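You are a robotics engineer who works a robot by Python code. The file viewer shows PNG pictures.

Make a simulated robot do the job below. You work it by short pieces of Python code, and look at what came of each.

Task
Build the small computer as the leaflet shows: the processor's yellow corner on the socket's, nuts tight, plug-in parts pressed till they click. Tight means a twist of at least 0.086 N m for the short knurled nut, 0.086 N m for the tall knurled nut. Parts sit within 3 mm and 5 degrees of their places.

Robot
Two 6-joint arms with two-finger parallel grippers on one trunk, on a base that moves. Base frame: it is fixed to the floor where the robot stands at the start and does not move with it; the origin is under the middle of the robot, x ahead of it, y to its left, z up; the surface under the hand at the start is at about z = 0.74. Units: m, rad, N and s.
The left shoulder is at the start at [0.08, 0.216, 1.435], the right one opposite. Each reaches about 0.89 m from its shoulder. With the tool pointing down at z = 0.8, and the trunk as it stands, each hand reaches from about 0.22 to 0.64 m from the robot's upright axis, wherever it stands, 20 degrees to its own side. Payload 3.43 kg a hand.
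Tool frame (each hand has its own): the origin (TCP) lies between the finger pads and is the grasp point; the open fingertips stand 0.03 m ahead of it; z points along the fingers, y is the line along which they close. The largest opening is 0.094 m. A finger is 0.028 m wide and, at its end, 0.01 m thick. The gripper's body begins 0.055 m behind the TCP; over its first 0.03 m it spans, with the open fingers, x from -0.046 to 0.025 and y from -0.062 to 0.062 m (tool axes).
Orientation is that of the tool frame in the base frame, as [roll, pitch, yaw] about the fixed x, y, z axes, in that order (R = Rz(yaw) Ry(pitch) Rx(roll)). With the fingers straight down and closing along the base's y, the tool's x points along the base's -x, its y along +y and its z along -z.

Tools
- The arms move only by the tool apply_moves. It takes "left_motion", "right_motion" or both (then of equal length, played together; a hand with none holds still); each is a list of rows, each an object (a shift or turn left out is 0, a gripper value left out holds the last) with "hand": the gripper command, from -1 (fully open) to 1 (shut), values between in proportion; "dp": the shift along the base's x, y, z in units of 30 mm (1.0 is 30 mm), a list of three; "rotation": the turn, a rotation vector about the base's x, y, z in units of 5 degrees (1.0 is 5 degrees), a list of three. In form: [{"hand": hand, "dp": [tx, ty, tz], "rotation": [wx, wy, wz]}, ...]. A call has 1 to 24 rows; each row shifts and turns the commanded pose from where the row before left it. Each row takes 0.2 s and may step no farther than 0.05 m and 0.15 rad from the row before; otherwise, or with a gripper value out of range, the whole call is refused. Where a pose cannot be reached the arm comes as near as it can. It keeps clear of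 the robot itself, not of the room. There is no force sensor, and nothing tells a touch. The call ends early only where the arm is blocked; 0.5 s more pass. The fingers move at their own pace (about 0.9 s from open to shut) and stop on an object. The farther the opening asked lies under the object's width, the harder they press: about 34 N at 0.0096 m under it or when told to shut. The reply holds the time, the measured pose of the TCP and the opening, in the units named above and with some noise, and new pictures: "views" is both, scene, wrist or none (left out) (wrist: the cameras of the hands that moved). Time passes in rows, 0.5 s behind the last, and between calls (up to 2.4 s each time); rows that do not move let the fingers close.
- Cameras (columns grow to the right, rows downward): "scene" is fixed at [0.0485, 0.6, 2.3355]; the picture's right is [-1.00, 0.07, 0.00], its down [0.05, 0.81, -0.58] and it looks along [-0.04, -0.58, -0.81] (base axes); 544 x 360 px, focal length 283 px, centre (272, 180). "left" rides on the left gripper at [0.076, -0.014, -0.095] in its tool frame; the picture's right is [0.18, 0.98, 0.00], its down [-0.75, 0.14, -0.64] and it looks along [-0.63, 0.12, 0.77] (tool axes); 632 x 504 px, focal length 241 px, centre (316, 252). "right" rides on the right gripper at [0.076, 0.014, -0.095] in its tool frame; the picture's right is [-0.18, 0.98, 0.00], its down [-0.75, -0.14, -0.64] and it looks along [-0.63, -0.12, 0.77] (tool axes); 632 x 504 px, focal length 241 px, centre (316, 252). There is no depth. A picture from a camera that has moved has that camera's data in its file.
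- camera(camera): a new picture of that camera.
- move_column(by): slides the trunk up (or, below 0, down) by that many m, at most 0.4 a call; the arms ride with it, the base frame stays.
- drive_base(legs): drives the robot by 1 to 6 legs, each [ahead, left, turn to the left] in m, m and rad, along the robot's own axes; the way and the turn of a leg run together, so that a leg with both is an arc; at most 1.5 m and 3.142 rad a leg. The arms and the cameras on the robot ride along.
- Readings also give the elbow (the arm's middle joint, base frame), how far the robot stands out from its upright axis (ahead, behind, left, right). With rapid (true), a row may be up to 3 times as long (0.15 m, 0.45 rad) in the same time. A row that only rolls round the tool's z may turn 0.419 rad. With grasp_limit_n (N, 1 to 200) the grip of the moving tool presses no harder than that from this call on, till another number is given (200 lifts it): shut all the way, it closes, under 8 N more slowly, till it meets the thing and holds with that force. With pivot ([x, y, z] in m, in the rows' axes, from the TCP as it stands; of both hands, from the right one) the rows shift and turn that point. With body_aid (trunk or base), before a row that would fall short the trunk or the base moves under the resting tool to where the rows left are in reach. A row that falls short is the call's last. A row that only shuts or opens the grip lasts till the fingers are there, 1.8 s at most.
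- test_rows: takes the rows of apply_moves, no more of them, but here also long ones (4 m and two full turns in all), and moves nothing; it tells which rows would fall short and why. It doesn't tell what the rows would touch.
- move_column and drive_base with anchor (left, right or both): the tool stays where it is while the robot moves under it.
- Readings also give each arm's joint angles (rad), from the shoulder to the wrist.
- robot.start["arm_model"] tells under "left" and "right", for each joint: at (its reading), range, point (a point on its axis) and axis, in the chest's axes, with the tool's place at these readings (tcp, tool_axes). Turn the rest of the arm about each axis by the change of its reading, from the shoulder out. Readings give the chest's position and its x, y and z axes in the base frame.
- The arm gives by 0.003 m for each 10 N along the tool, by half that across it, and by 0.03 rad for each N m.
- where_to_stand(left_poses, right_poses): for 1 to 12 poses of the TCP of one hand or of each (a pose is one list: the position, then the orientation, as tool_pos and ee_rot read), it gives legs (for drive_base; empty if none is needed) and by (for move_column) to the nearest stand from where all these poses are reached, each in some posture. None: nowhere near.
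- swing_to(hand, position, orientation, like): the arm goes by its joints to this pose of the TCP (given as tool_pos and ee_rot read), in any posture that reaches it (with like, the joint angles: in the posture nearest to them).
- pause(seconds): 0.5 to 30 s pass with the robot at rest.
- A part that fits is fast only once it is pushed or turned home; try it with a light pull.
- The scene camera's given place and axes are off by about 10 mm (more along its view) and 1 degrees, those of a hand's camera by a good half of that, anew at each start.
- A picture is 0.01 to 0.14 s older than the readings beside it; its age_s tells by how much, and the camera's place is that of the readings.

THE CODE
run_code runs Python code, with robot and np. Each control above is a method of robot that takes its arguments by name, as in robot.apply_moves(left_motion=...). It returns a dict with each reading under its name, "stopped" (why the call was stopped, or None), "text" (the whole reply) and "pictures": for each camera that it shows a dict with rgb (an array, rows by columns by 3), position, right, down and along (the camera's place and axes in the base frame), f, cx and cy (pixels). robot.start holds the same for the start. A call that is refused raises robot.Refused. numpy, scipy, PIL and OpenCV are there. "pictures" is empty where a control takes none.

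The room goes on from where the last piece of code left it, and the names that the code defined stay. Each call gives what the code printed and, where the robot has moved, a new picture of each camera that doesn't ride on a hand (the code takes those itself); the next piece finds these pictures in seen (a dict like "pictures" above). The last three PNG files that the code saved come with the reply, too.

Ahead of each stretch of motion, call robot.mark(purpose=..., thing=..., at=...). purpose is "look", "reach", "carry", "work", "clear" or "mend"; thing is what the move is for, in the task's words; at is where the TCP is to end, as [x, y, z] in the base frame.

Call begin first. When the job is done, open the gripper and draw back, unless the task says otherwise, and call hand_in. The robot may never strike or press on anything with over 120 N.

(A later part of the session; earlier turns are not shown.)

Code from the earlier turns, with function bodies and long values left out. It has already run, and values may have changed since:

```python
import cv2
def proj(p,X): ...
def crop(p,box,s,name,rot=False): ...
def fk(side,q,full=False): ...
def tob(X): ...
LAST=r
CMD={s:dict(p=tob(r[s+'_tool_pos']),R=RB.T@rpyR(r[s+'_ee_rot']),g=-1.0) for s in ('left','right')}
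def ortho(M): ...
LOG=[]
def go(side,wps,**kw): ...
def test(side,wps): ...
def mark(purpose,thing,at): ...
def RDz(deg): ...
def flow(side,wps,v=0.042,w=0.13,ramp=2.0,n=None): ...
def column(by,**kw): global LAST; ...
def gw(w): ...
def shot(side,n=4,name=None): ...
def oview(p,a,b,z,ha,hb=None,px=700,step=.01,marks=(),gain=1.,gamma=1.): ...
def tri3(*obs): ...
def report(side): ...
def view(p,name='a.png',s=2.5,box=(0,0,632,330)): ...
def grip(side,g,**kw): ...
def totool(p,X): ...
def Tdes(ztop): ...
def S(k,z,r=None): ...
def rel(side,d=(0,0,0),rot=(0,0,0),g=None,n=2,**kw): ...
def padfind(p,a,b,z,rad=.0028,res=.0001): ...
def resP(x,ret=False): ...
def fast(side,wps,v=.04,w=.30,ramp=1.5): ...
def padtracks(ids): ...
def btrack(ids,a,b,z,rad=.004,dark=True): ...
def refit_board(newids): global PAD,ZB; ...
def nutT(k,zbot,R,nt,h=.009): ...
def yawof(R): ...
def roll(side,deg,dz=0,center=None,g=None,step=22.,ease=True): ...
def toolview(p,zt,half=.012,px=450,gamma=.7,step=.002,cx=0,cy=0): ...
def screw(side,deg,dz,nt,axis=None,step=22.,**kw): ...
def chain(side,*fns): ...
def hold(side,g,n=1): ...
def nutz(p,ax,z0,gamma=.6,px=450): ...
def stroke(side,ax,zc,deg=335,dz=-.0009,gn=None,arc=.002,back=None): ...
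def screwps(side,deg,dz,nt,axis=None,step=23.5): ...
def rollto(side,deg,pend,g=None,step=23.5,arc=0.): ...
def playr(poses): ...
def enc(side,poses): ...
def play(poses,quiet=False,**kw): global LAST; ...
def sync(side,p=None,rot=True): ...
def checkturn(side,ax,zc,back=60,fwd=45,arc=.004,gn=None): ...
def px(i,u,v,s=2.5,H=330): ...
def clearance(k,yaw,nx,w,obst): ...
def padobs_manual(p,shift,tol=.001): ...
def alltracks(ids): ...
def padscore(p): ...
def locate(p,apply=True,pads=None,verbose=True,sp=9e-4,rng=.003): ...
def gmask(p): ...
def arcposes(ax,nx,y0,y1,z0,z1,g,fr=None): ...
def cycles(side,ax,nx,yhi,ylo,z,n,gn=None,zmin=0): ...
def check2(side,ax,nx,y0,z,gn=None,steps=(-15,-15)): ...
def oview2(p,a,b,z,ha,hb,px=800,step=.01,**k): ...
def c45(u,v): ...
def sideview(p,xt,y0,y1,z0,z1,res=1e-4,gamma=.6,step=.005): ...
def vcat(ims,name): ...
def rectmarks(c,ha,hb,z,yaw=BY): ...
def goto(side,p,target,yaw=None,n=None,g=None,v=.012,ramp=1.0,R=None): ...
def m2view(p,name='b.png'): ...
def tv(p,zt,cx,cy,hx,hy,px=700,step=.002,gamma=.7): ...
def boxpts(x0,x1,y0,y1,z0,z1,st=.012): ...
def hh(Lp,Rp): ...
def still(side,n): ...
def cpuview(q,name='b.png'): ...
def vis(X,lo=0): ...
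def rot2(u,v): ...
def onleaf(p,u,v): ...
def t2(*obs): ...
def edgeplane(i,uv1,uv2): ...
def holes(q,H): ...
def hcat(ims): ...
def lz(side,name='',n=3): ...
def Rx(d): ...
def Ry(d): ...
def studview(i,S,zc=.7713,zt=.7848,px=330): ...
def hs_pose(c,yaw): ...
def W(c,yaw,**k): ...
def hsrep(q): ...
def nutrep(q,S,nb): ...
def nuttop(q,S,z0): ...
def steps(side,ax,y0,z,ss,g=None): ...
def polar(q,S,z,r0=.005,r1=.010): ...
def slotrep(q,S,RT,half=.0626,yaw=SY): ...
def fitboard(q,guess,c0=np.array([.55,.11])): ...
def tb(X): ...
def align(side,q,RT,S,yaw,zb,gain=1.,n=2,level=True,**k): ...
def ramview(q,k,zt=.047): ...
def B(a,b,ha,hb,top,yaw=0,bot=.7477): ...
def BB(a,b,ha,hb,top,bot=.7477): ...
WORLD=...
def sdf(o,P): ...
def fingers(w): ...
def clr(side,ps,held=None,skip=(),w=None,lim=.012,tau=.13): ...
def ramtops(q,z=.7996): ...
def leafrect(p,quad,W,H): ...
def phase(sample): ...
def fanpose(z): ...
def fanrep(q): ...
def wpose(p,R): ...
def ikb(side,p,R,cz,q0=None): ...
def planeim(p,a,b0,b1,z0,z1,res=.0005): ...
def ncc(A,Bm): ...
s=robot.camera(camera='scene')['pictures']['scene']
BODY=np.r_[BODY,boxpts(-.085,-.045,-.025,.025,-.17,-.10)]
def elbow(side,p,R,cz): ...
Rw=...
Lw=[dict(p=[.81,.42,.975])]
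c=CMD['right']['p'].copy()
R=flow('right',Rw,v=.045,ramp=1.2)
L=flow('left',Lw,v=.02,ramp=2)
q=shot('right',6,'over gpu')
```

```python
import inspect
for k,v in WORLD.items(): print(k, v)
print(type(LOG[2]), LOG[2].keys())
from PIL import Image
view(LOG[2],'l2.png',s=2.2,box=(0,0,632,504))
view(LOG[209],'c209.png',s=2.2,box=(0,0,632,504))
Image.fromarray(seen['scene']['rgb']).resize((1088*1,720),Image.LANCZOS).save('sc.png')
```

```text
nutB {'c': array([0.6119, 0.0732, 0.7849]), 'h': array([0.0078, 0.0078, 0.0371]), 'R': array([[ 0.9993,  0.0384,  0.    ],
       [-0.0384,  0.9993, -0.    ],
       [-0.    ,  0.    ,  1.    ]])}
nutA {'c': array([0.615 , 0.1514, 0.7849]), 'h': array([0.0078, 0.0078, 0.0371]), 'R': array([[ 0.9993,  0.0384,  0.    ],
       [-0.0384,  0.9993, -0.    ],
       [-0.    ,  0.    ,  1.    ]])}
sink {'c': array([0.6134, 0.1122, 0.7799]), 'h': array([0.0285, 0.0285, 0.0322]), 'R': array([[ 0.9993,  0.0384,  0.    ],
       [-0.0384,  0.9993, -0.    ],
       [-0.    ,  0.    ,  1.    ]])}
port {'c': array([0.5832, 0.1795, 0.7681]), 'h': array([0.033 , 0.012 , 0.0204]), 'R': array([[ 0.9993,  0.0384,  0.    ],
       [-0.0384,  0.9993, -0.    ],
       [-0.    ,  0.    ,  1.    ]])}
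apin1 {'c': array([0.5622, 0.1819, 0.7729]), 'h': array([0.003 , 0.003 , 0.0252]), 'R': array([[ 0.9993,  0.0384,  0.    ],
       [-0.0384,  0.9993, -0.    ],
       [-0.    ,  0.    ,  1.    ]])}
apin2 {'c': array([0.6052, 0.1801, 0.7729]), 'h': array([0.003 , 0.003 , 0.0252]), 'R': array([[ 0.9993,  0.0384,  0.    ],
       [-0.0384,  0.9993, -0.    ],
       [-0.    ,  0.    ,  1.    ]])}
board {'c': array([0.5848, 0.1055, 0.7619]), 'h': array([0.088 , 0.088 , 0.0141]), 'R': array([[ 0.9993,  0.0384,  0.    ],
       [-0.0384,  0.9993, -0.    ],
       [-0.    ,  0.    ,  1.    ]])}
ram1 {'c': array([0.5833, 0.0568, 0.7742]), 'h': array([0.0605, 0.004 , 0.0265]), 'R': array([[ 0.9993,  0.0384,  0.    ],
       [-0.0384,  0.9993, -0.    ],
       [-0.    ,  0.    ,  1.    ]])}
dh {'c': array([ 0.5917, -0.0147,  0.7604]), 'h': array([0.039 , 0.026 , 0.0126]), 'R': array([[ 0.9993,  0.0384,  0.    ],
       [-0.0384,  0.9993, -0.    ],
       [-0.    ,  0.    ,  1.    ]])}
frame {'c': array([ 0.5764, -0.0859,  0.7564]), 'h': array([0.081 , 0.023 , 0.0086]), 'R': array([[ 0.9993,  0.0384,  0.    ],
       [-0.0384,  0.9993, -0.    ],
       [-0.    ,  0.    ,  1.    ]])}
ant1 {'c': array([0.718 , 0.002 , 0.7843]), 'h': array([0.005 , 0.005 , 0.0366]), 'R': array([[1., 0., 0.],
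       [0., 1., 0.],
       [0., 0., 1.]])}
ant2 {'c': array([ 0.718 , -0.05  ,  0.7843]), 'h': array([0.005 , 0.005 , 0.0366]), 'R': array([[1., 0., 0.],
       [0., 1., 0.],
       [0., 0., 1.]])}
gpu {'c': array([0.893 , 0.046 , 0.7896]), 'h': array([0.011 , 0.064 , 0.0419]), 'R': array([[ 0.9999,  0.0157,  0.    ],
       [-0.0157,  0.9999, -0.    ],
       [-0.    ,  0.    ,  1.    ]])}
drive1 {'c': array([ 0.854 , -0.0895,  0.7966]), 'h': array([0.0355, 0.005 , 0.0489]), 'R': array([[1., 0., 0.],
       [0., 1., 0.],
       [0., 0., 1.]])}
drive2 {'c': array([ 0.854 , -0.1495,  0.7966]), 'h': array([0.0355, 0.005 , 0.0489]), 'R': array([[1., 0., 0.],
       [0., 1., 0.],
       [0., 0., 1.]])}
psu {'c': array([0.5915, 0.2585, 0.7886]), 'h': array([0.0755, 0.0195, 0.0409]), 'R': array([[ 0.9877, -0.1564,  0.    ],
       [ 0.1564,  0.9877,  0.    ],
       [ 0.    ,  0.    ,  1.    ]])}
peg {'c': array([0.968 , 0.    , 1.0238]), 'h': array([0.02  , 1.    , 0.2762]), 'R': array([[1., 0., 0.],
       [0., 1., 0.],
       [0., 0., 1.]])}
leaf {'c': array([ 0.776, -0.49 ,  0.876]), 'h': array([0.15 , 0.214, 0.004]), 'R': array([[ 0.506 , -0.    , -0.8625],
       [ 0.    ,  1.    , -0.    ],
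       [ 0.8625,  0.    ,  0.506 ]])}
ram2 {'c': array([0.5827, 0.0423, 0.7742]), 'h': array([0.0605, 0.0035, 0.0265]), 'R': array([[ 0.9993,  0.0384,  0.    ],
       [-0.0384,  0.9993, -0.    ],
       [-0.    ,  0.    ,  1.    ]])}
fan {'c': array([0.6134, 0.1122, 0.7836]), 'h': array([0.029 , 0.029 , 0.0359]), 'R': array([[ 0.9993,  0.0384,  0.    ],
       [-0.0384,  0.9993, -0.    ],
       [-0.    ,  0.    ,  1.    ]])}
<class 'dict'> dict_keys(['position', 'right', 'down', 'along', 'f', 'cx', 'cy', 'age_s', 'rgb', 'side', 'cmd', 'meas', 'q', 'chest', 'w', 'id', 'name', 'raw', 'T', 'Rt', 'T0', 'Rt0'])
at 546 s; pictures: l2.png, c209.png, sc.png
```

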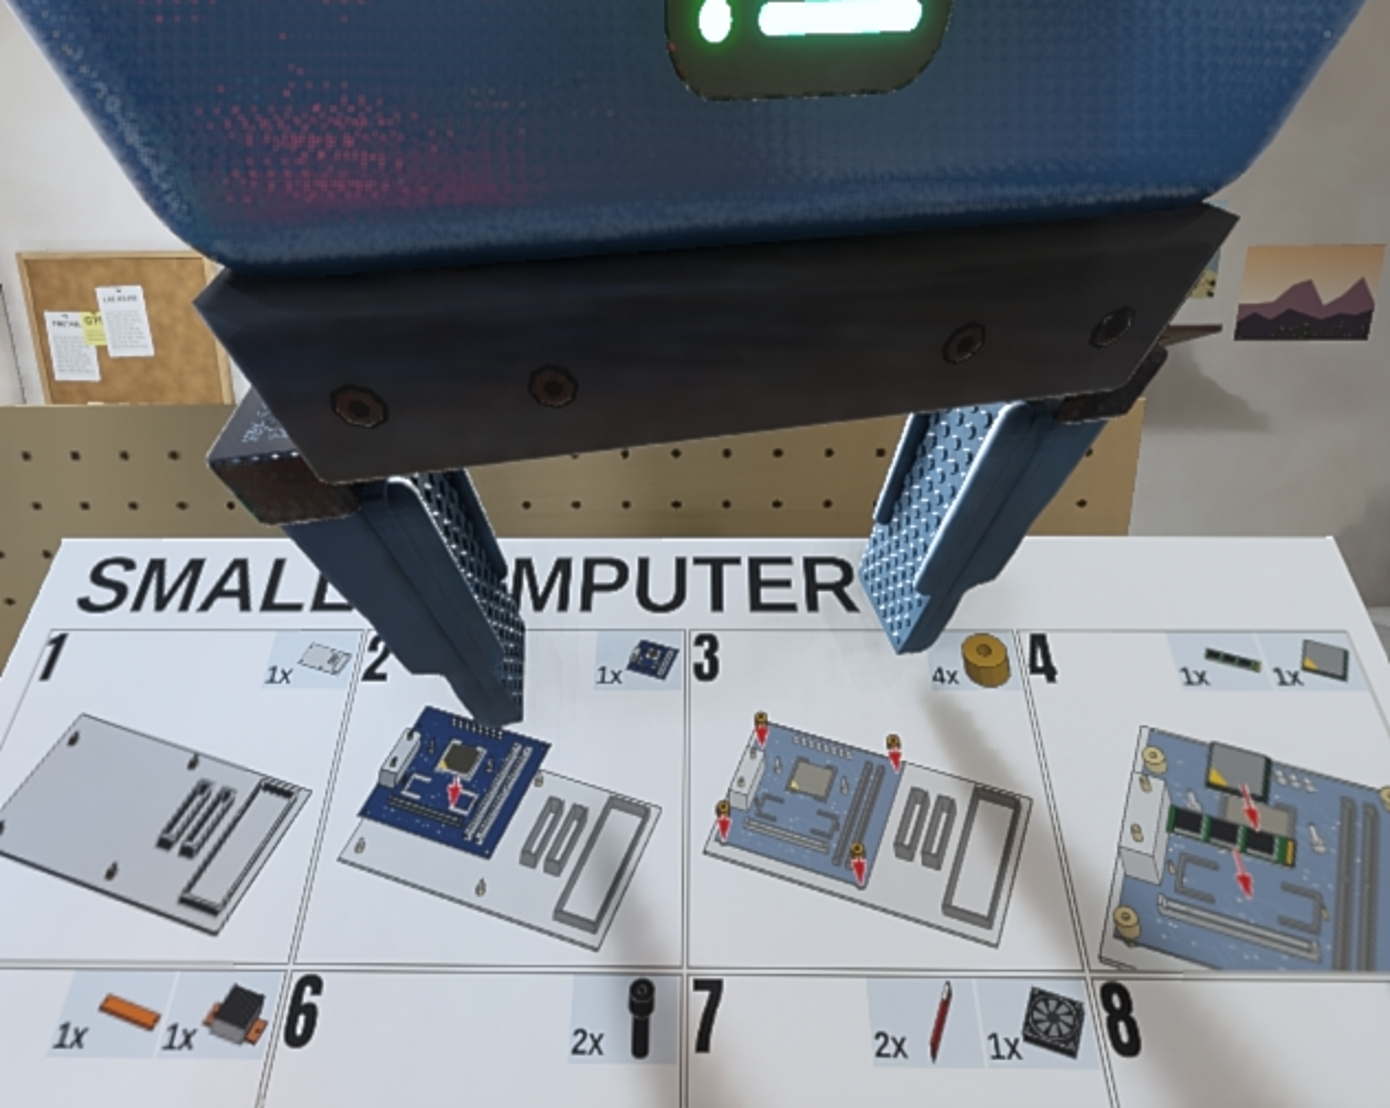

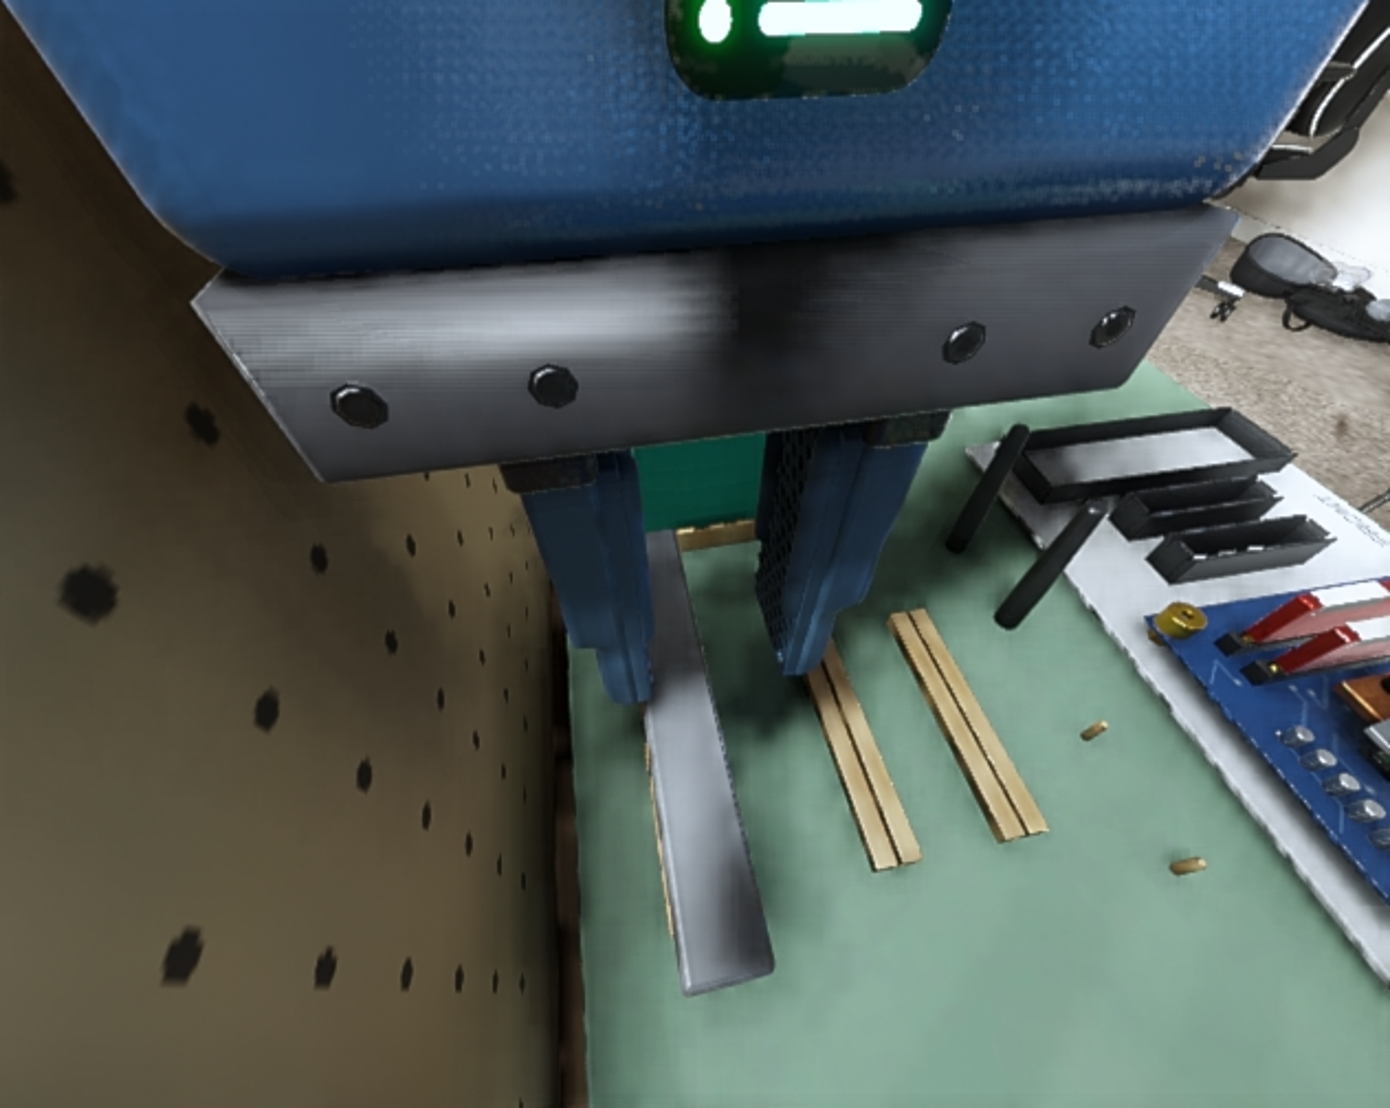

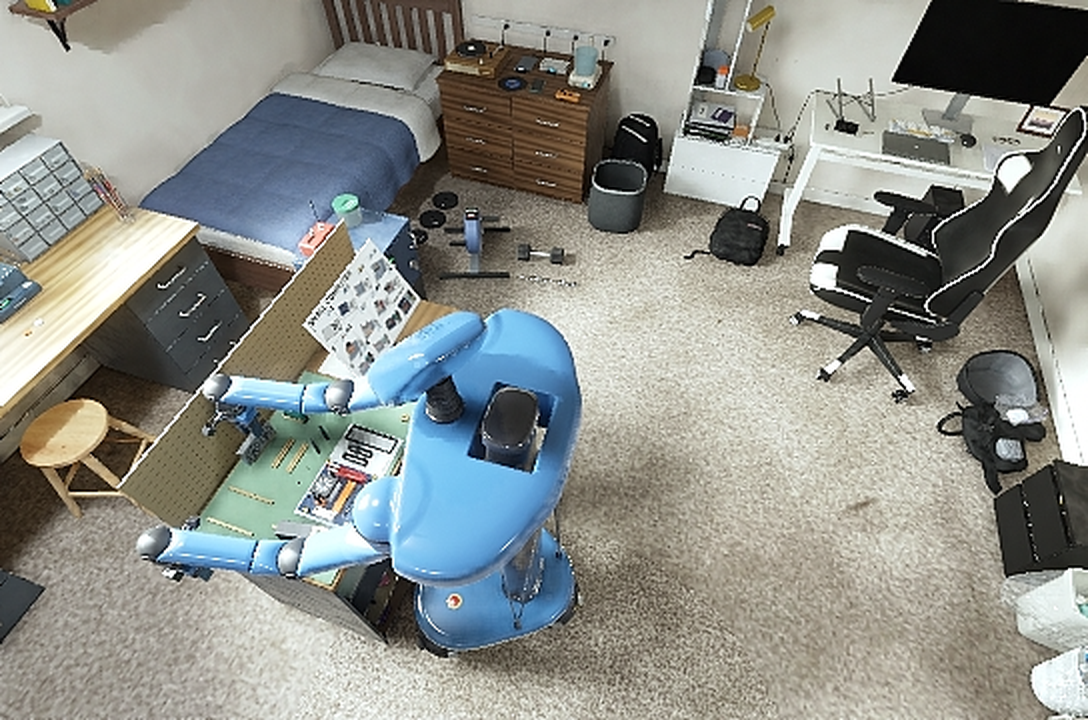

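```python
view(LOG[3],'l3.png',s=2.4,box=(0,200,632,504))
view(LOG[4],'l4.png',s=2.4,box=(0,200,632,504))
```

```text
at 546 s; pictures: l3.png, l4.png
```

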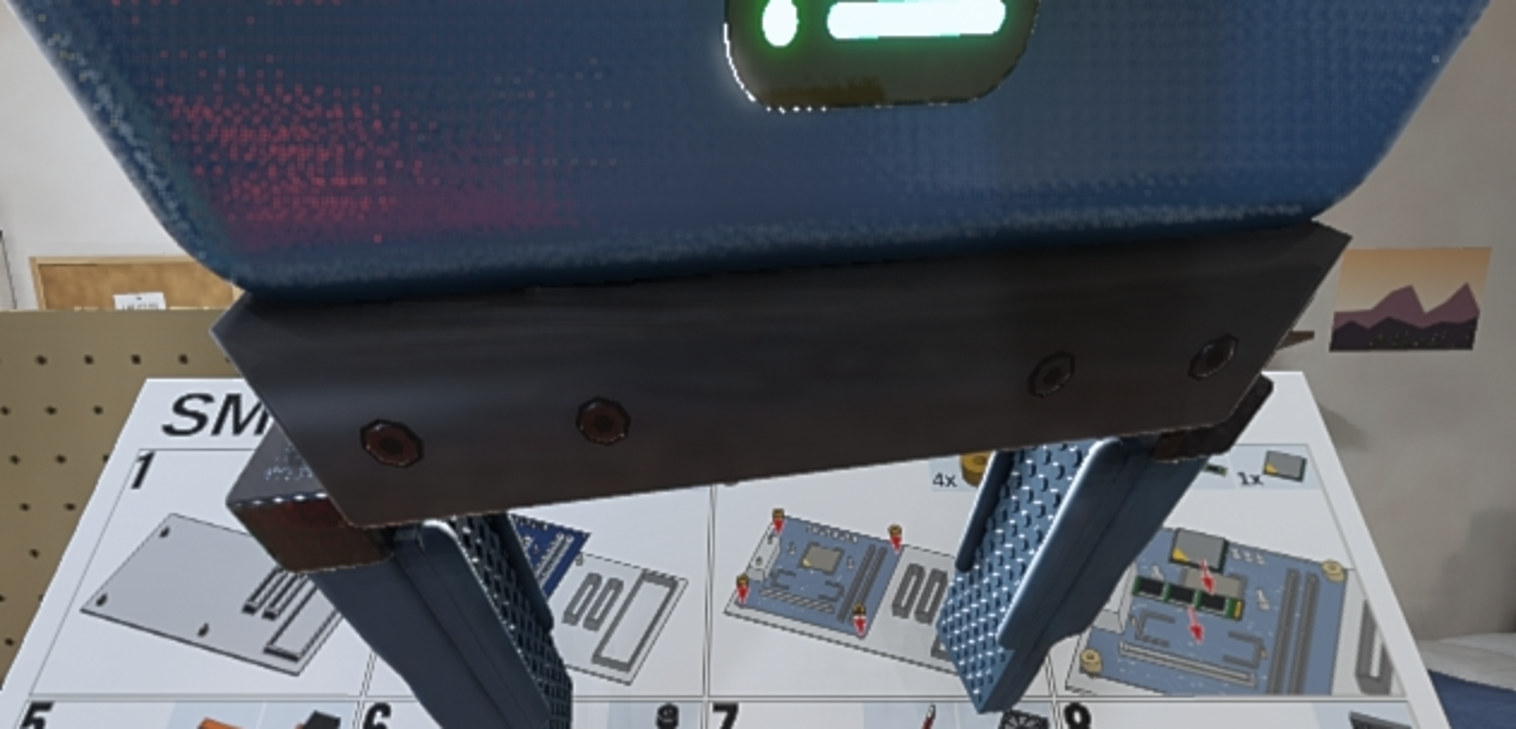

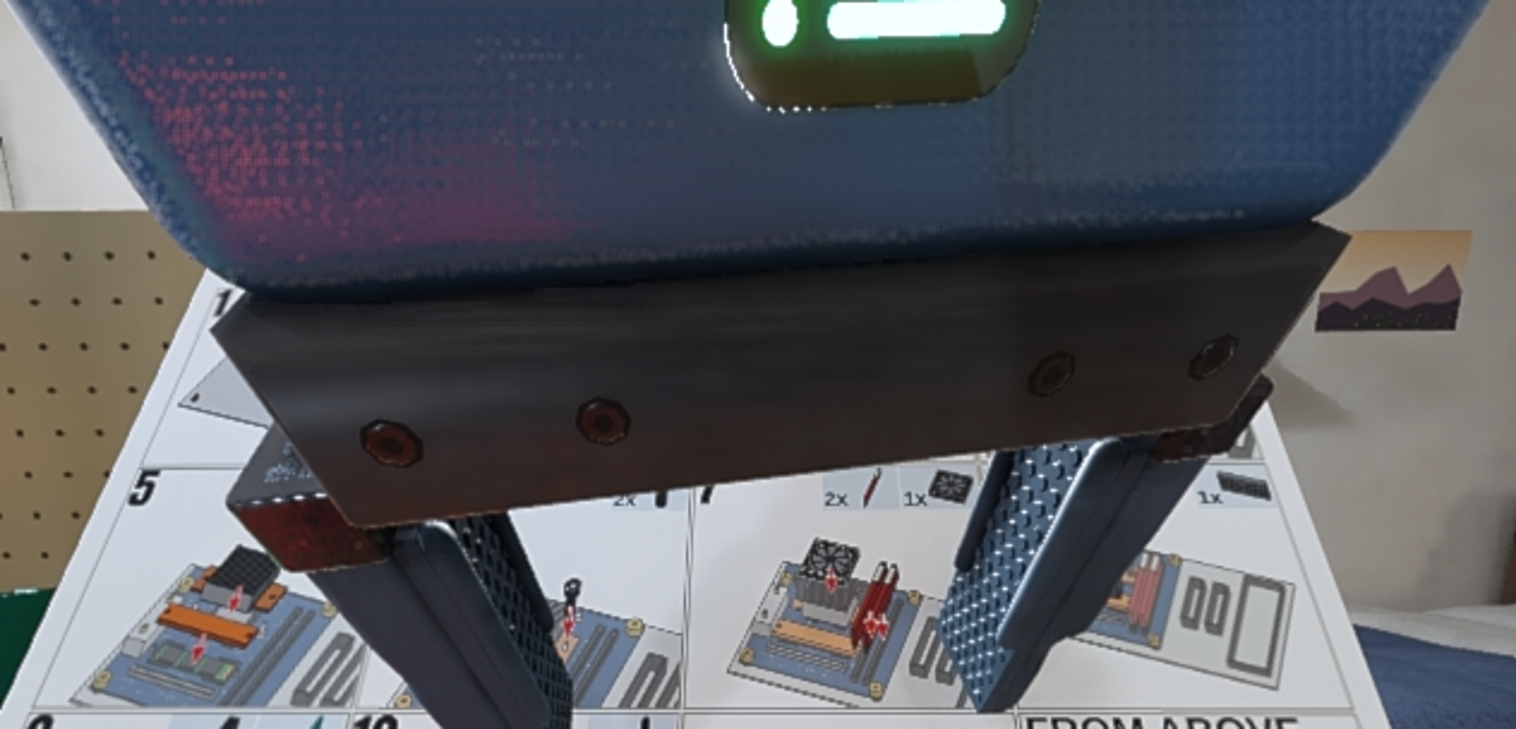

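```python
view(LOG[3],'l3.png',s=2.4,box=(0,0,632,230))
view(LOG[4],'l4.png',s=2.4,box=(0,0,632,290))
```

```text
at 546 s; pictures: l3.png, l4.png
```

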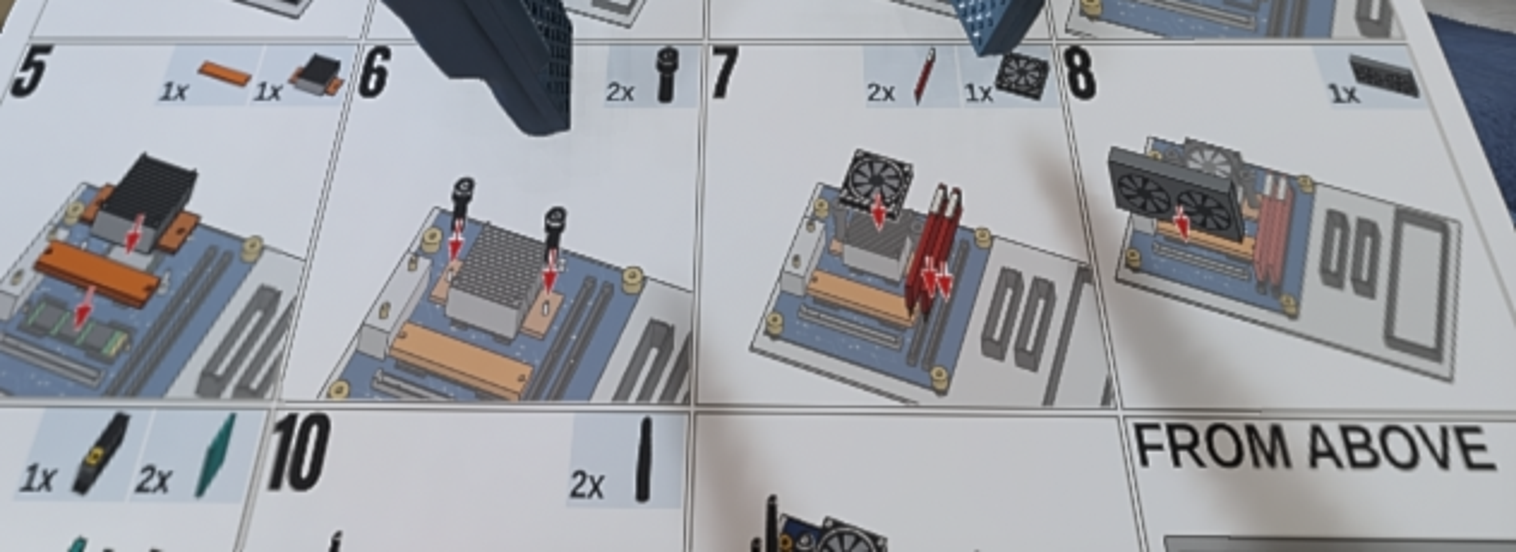

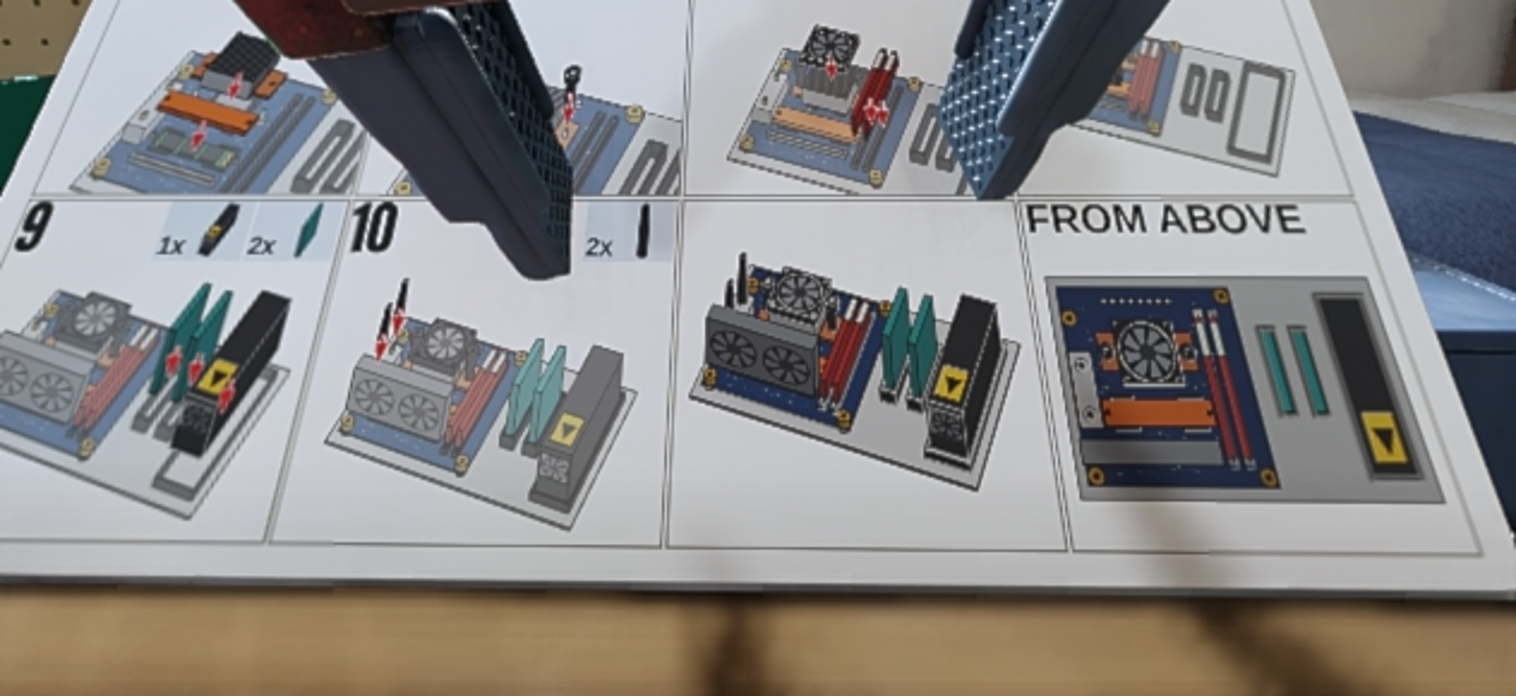

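```python
print(vis(np.array([0.883,0.04,0.78])))
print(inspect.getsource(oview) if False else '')
```

```text
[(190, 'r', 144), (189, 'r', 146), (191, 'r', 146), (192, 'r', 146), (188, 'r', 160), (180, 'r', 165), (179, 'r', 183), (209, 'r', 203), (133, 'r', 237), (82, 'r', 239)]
at 546 s; pictures: none, as the robot has not moved
```

```python
import cv2
def planeview(p, O, U, V, u0,u1,v0,v1,res=0.0002,gamma=0.6,step=0.01,lab=True):
    """picture on the plane O+u*U+v*V; u to the right, v upward"""
    us=np.arange(u0,u1,res); vs=np.arange(v1,v0,-res)
    UU,VV=np.meshgrid(us,vs)
    X=np.asarray(O)[None,None,:]+UU[...,None]*np.asarray(U)+VV[...,None]*np.asarray(V)
    uv=np.array([proj(p,x) for x in X[0,:1]])
    return X,us,vs
print(proj(LOG[190],np.array([0.883,0.04,0.78])))
print(proj(LOG[190],np.array([[0.883,0.04,0.78],[0.883,0.05,0.78]])))
view(LOG[190],'a.png',s=2.2,box=(0,0,632,330))
view(LOG[133],'b.png',s=2.2,box=(0,0,632,330))
view(LOG[179],'c.png',s=2.2,box=(0,0,632,330))
```

```text
[422.2508 188.9418]
[[422.2508 188.9418]
 [423.8574 171.0252]]
at 546 s; pictures: a.png, b.png, c.png
```

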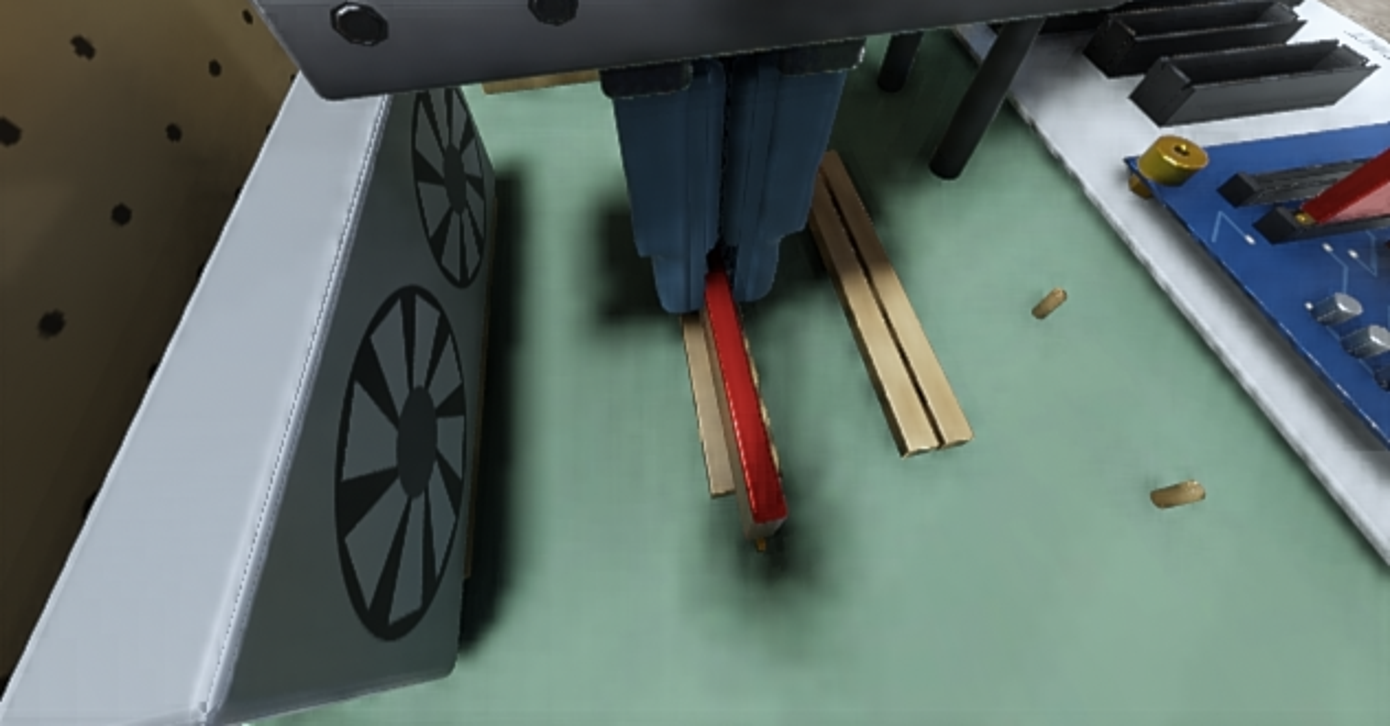

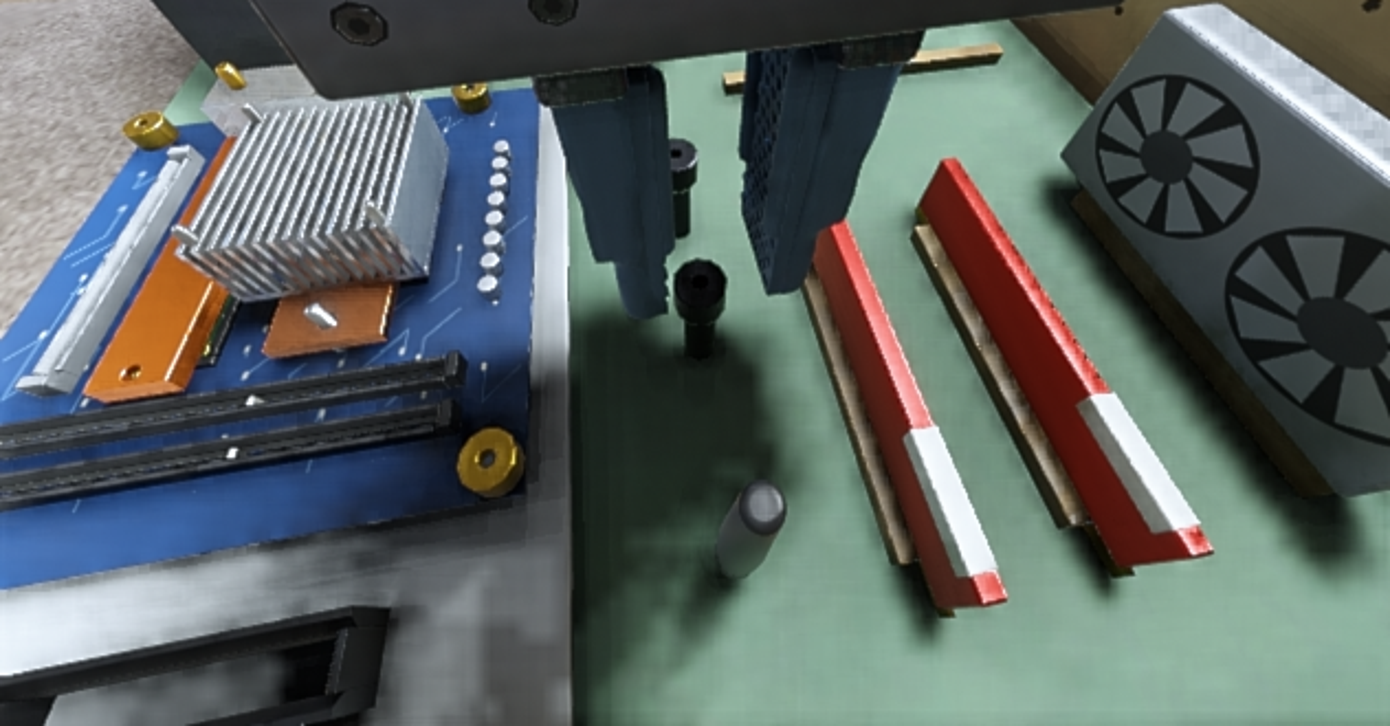

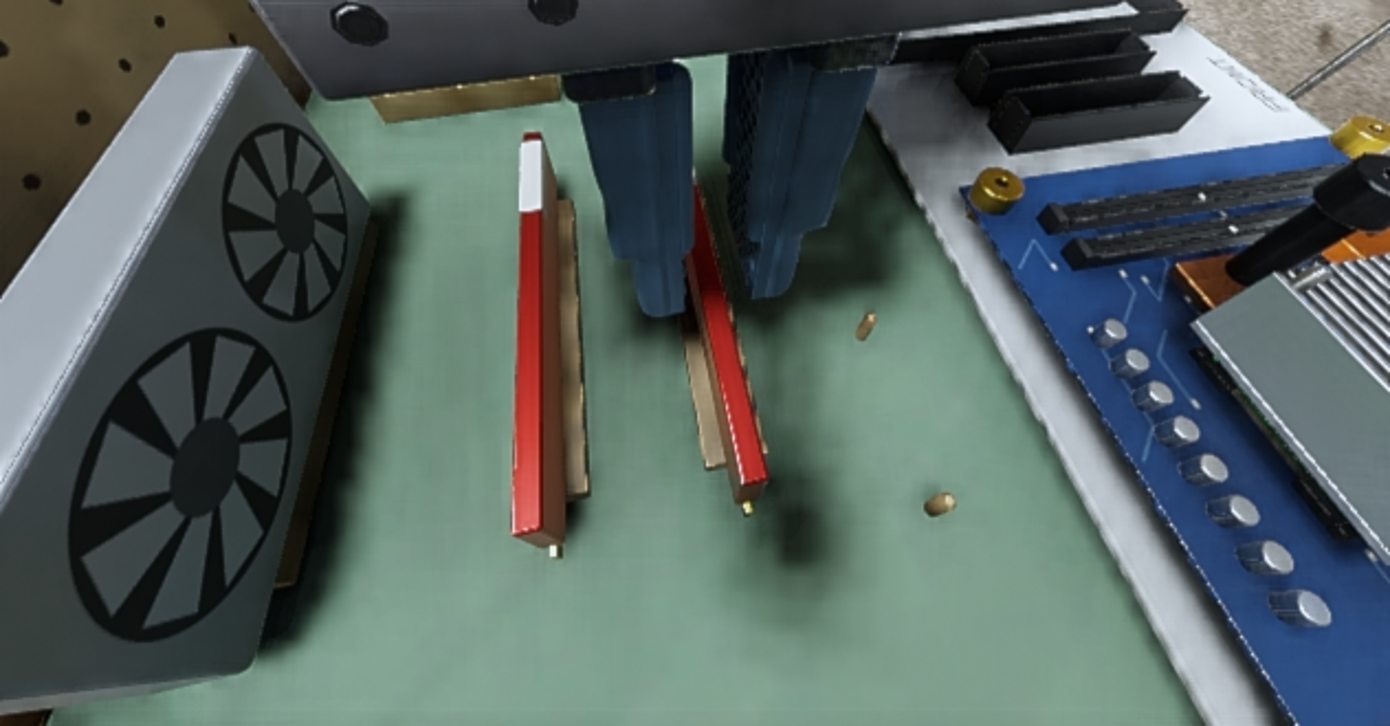

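```python
from PIL import ImageDraw
def planeview(p, O, U, V, u0,u1,v0,v1,res=0.0002,gamma=0.6,step=0.01,marks=()):
    """picture on the plane O+u*U+v*V; u to the right (u0->u1), v upward"""
    sg=1 if u1>u0 else -1
    us=np.arange(u0,u1,sg*res); vs=np.arange(v1,v0,-res)
    UU,VV=np.meshgrid(us,vs)
    X=np.asarray(O,float)[None,None,:]+UU[...,None]*np.asarray(U,float)+VV[...,None]*np.asarray(V,float)
    uv=proj(p,X.reshape(-1,3)).reshape(X.shape[0],X.shape[1],2).astype(np.float32)
    im=cv2.remap(np.asarray(p['rgb']).astype(np.float32),uv[...,0],uv[...,1],cv2.INTER_CUBIC)
    im=(np.clip(im/255,0,1)**gamma*255).astype(np.uint8)
    I=Image.fromarray(im); d=ImageDraw.Draw(I)
    for u in np.arange(np.ceil(min(u0,u1)/step)*step,max(u0,u1),step):
        x=(u-u0)/(sg*res); d.line([(x,0),(x,8)],fill=(255,255,0)); d.line([(x,I.height-8),(x,I.height)],fill=(255,255,0)); d.text((x+2,8),'%d'%round(u*1000),fill=(255,255,0))
        for v in np.arange(np.ceil(v0/step)*step,v1,step):
            y=(v1-v)/res; d.point([(x,y),(x+1,y),(x-1,y),(x,y+1),(x,y-1)],fill=(255,255,0))
    for v in np.arange(np.ceil(v0/step)*step,v1,step):
        y=(v1-v)/res; d.line([(0,y),(8,y)],fill=(255,255,0)); d.text((10,y-10),'%d'%round(v*1000),fill=(255,255,0))
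    for m in marks:
        uvm=proj(p,np.asarray(m,float))
        # intersect
        C=np.asarray(p['position']); r=np.asarray(m,float)-C
        A=np.stack([U,V,-r],1); s=np.linalg.solve(A,C-np.asarray(O,float))
        x=(s[0]-u0)/(sg*res); y=(v1-s[1])/res
        d.line([(x-4,y),(x+4,y)],fill=(255,0,0)); d.line([(x,y-4),(x,y+4)],fill=(255,0,0))
    return I
yw=np.radians(-0.95)
U=np.array([-np.sin(yw),np.cos(yw),0]); V=np.array([0,0,1.]); O=np.array([0.8816,0,0])
ims=[planeview(LOG[i],O,U,V,0.125,-0.04,0.735,0.845,res=0.00022) for i in (179,180,133,82)]
vcat([hcat(ims[:2]),hcat(ims[2:])],'a.png')
```

```text
at 546 s; pictures: a.png
```

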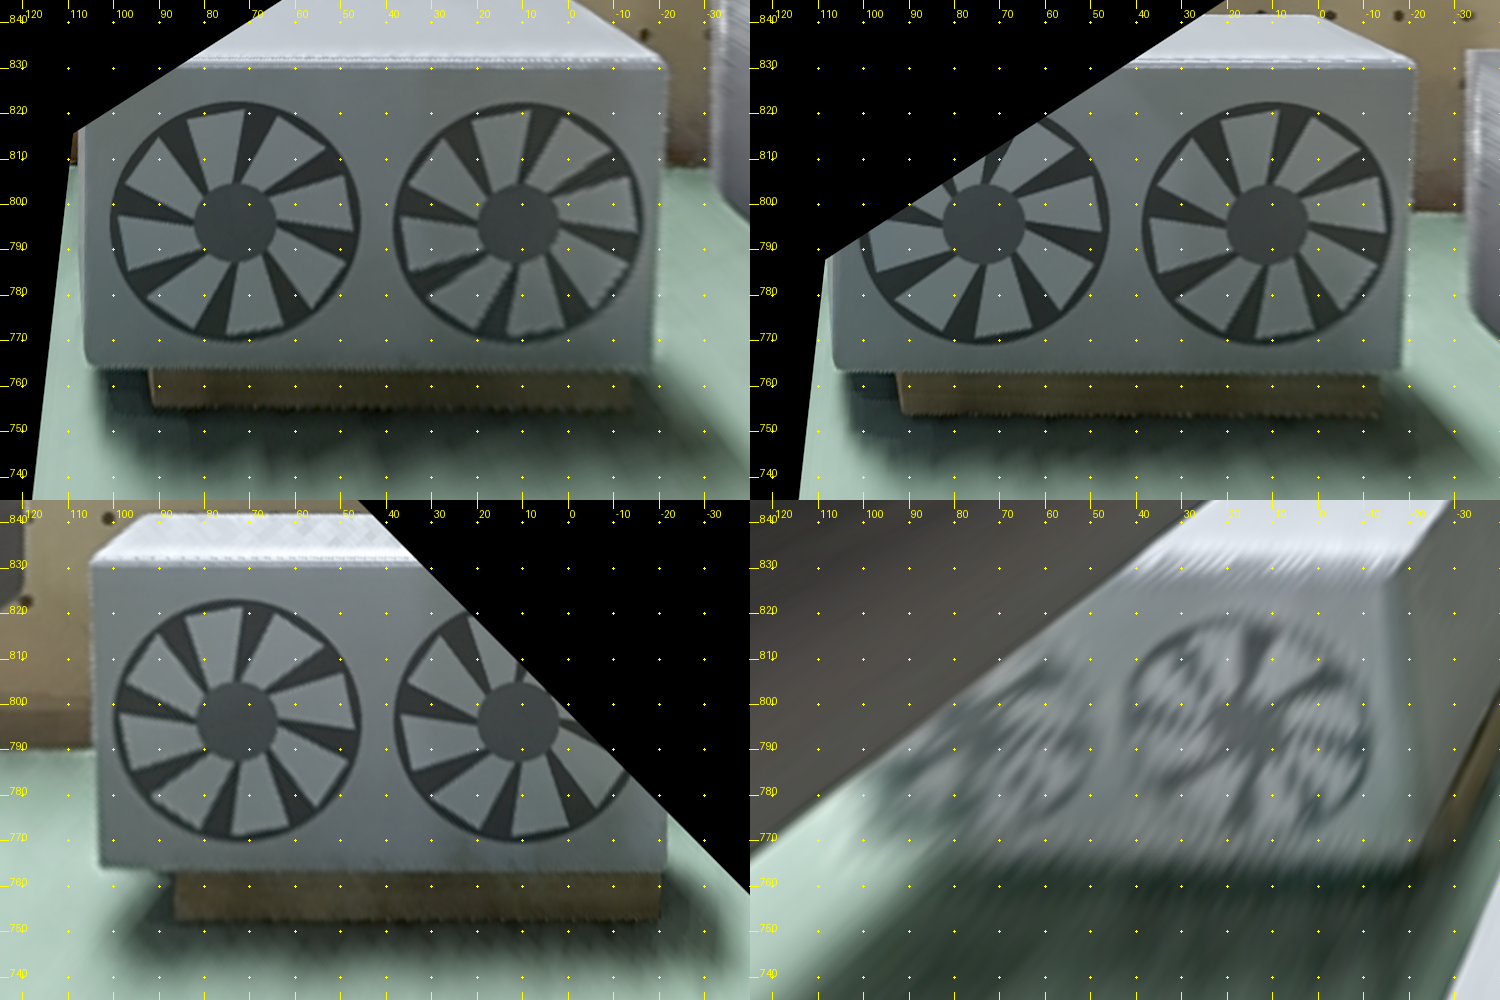

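```python
def onplane_pt(p,u,v,z):
    C=np.asarray(p['position']); X=O+u*U+v*V; r=X-C; t=(z-C[2])/r[2]; return C+t*r
for i,pts in {179:[(0.0915,0.7553),(-0.0135,0.7548)],180:[(0.0917,0.7537),(-0.0135,0.7533)],133:[(0.0865,0.7525),(-0.020,0.7522)]}.items():
    print(i,LOG[i]['position'],[np.round(onplane_pt(LOG[i],u,v,0.7477)*1000,1) for u,v in pts])
print(LOG[209]['position'])
ims=[oview(LOG[209],0.895,0.04,z,0.025,0.075,px=1400,step=0.005,gamma=0.7) for z in (0.7477,0.7545,0.8313)]
vcat(ims,'a.png')
```

```text
179 [0.789  0.117  0.9181] [array([887.5,  90.3, 747.7]), array([885.4, -19.2, 747.7])]
180 [0.7878 0.1162 0.8917] [array([887.3,  90.6, 747.7]), array([885.2, -18.7, 747.7])]
133 [ 0.7066 -0.0143  0.9292] [array([887.8,  89.2, 747.7]), array([885.7, -20.1, 747.7])]
[0.8992 0.1064 0.9712]
at 546 s; pictures: a.png
```

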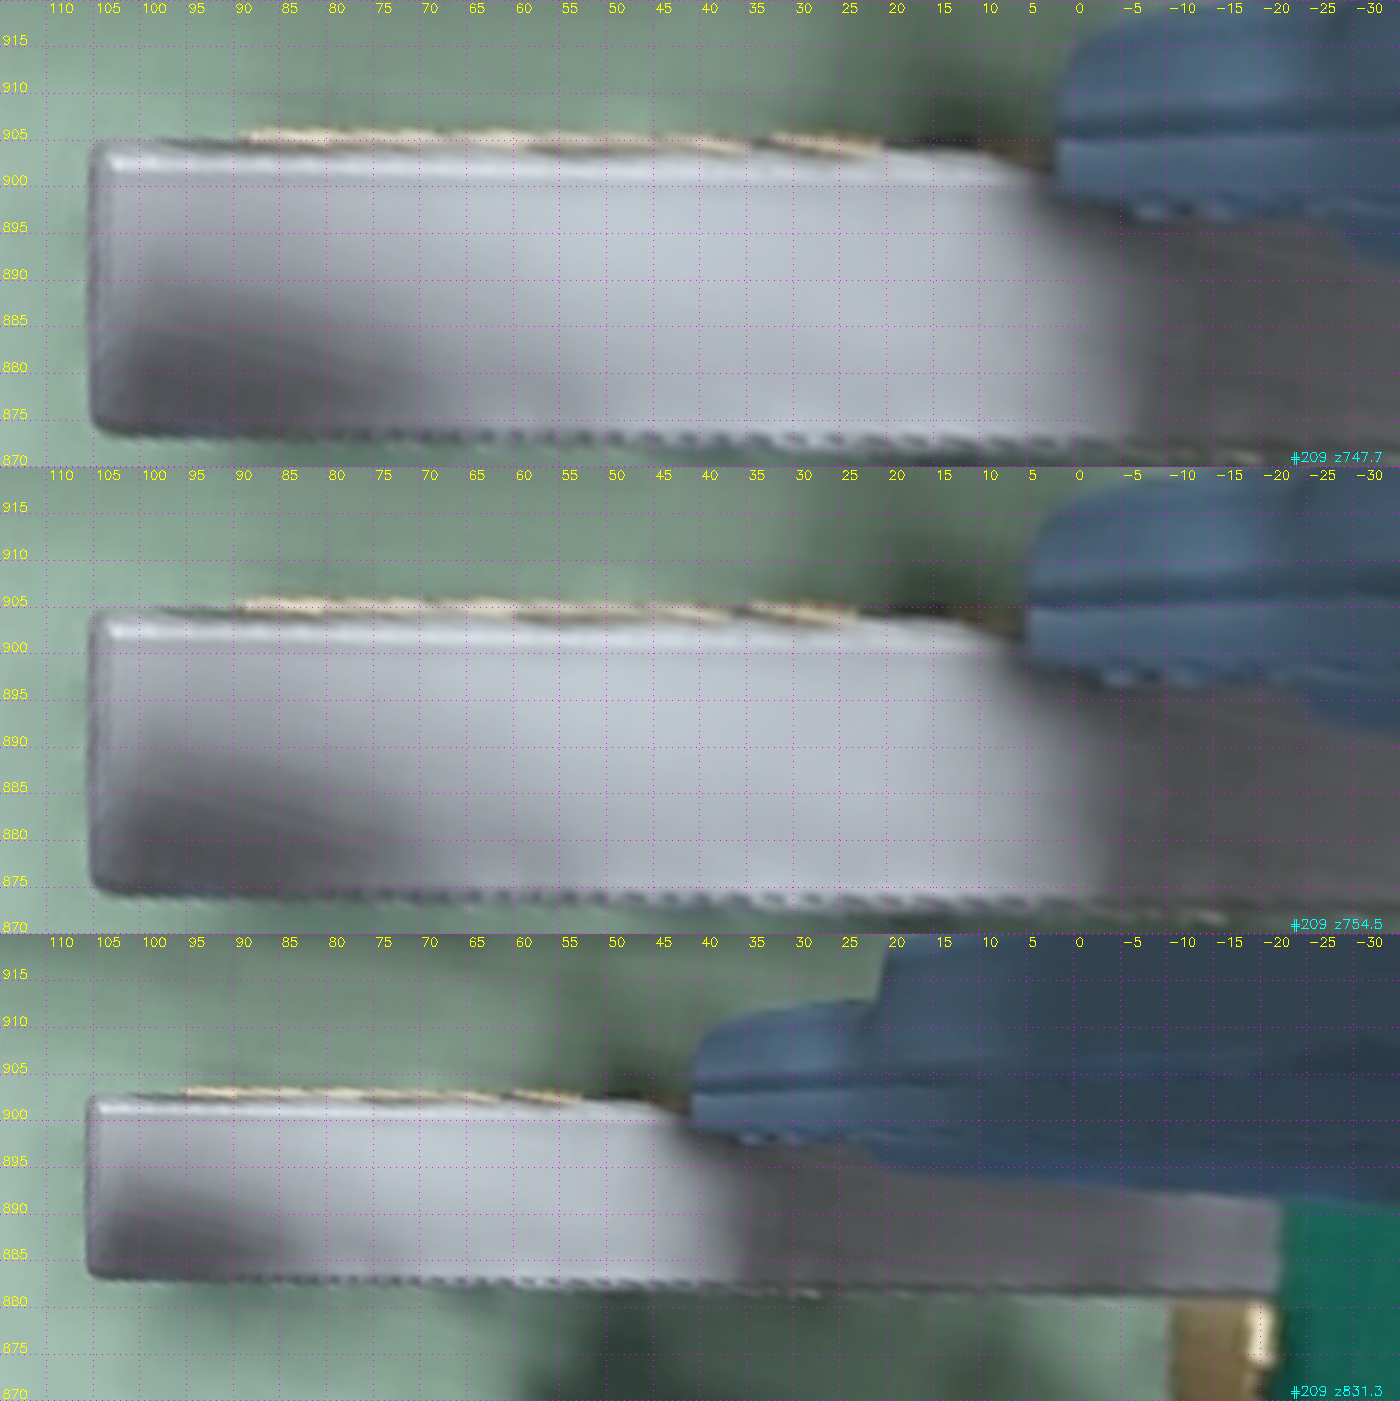

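```python
res=[]
for i,p in enumerate(LOG):
    if 'position' not in p: continue
    C=np.asarray(p['position'])
    for X in ([0.8955,-0.015,0.756],[0.8965,0.08,0.756],[0.896,0.035,0.756]):
        X=np.array(X); r=X-C
        if r@np.asarray(p['along'])<0.02: continue
        uv=proj(p,X)
        if not(0<uv[0]<632 and 0<uv[1]<504): continue
        el=np.degrees(np.arctan2(-r[2],np.hypot(r[0],r[1])))
        az=np.degrees(np.arctan2(r[1],r[0]))
        if el<42: res.append((i,p.get('side','?')[0],int(X[1]*1000),round(el),round(az),round(np.linalg.norm(r)*1000),np.round(uv).astype(int).tolist()))
res=[r for r in res if r[6][1]<330 or r[6][0]<70 or r[6][0]>540]
print(len(res))
for r in sorted(res,key=lambda r:r[5])[:60]: print(r)
```

```text
76
(89, 'l', 80, 39, -69, 175, [363, 293])
(90, 'l', 80, 39, -69, 175, [363, 295])
(88, 'l', 80, 41, -69, 178, [362, 287])
(92, 'r', 35, 37, 72, 202, [324, 304])
(89, 'l', 35, 32, -75, 210, [350, 329])
(88, 'l', 35, 33, -75, 212, [349, 322])
(180, 'r', -15, 39, -51, 217, [498, 244])
(134, 'r', 35, 40, 16, 234, [8, 136])
(135, 'r', 35, 40, 16, 234, [11, 136])
(134, 'r', 80, 37, 29, 248, [56, 206])
(135, 'r', 80, 37, 29, 248, [58, 205])
(83, 'l', -15, 39, -75, 256, [330, 294])
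(84, 'l', -15, 39, -75, 256, [330, 294])
(202, 'r', -15, 27, 20, 258, [592, 277])
(133, 'r', 35, 42, 15, 261, [85, 189])
(201, 'r', -15, 33, 21, 270, [555, 252])
(133, 'r', 80, 39, 26, 274, [125, 236])
(162, 'r', 80, 32, 3, 281, [196, 309])
(163, 'r', 80, 32, 3, 281, [195, 309])
(162, 'r', 35, 32, -8, 282, [148, 293])
(163, 'r', 35, 32, -8, 282, [148, 293])
(86, 'l', -15, 36, -77, 284, [338, 310])
(162, 'r', -15, 31, -19, 291, [86, 272])
(163, 'r', -15, 31, -19, 291, [86, 272])
(161, 'r', 80, 36, 3, 293, [202, 291])
(77, 'r', 35, 27, -13, 294, [602, 269])
(78, 'r', -15, 27, -25, 294, [624, 257])
(161, 'r', 35, 36, -8, 294, [159, 274])
(91, 'l', -15, 40, -76, 302, [340, 291])
(93, 'l', -15, 40, -76, 302, [340, 291])
(76, 'r', 80, 27, -1, 303, [585, 285])
(161, 'r', -15, 35, -19, 303, [102, 252])
(76, 'r', 35, 26, -11, 307, [530, 312])
(77, 'r', -15, 26, -23, 307, [545, 307])
(13, 'l', 80, 35, -57, 314, [33, 204])
(53, 'l', 80, 35, -60, 315, [386, 310])
(7, 'l', 80, 41, -57, 342, [65, 179])
(36, 'l', 80, 22, -33, 349, [543, 335])
(144, 'r', 35, 29, -21, 359, [618, 241])
(154, 'r', 35, 29, -21, 359, [620, 241])
(155, 'r', -15, 29, -30, 368, [629, 241])
(7, 'l', 35, 37, -62, 372, [12, 170])
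(153, 'r', 80, 28, -10, 377, [515, 306])
(154, 'r', -15, 28, -30, 377, [577, 278])
(144, 'r', -15, 28, -29, 378, [576, 278])
(204, 'r', -15, 29, -37, 378, [632, 237])
(170, 'r', 35, 28, -35, 379, [611, 263])
(8, 'r', -15, 31, 29, 383, [477, 302])
(14, 'r', -15, 31, 29, 383, [477, 303])
(203, 'r', -15, 31, -38, 383, [617, 231])
(153, 'r', 35, 27, -17, 386, [480, 324])
(175, 'r', 80, 27, -23, 392, [477, 327])
(14, 'r', 35, 29, 36, 406, [519, 299])
(8, 'r', 35, 29, 36, 407, [518, 297])
(170, 'r', -15, 26, -41, 407, [581, 295])
(14, 'r', 80, 27, 41, 431, [557, 294])
(8, 'r', 80, 27, 41, 432, [556, 293])
(113, 'r', -15, 15, 25, 440, [605, 377])
(112, 'r', -15, 21, 25, 452, [571, 338])
(20, 'l', 35, 29, -19, 471, [197, 328])
at 546 s; pictures: none, as the robot has not moved
```

```python
def lookat(p,X,half=0.04,px=500,gamma=0.55,label=True,marks=()):
    C=np.asarray(p['position']); X=np.asarray(X,float); r=X-C; r/=np.linalg.norm(r)
    Uu=np.cross(r,[0,0,1.]); Uu/=np.linalg.norm(Uu); Vv=np.cross(Uu,r)
    I=planeview(p,X,Uu,Vv,-half,half,-half,half,res=2*half/px,gamma=gamma,step=0.01,marks=marks)
    ImageDraw.Draw(I).text((px-60,px-24),'#%d'%p['id'],fill=(0,255,255))
    return I
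ims=[lookat(LOG[i],X) for i,X in [(89,(0.896,0.085,0.758)),(90,(0.896,0.085,0.758)),(92,(0.895,-0.015,0.758)),(202,(0.895,-0.0,0.758)),(162,(0.896,0.07,0.758)),(76,(0.896,0.07,0.758))]]
vcat([hcat(ims[:3]),hcat(ims[3:])],'a.png')
```

```text
at 546 s; pictures: a.png
```

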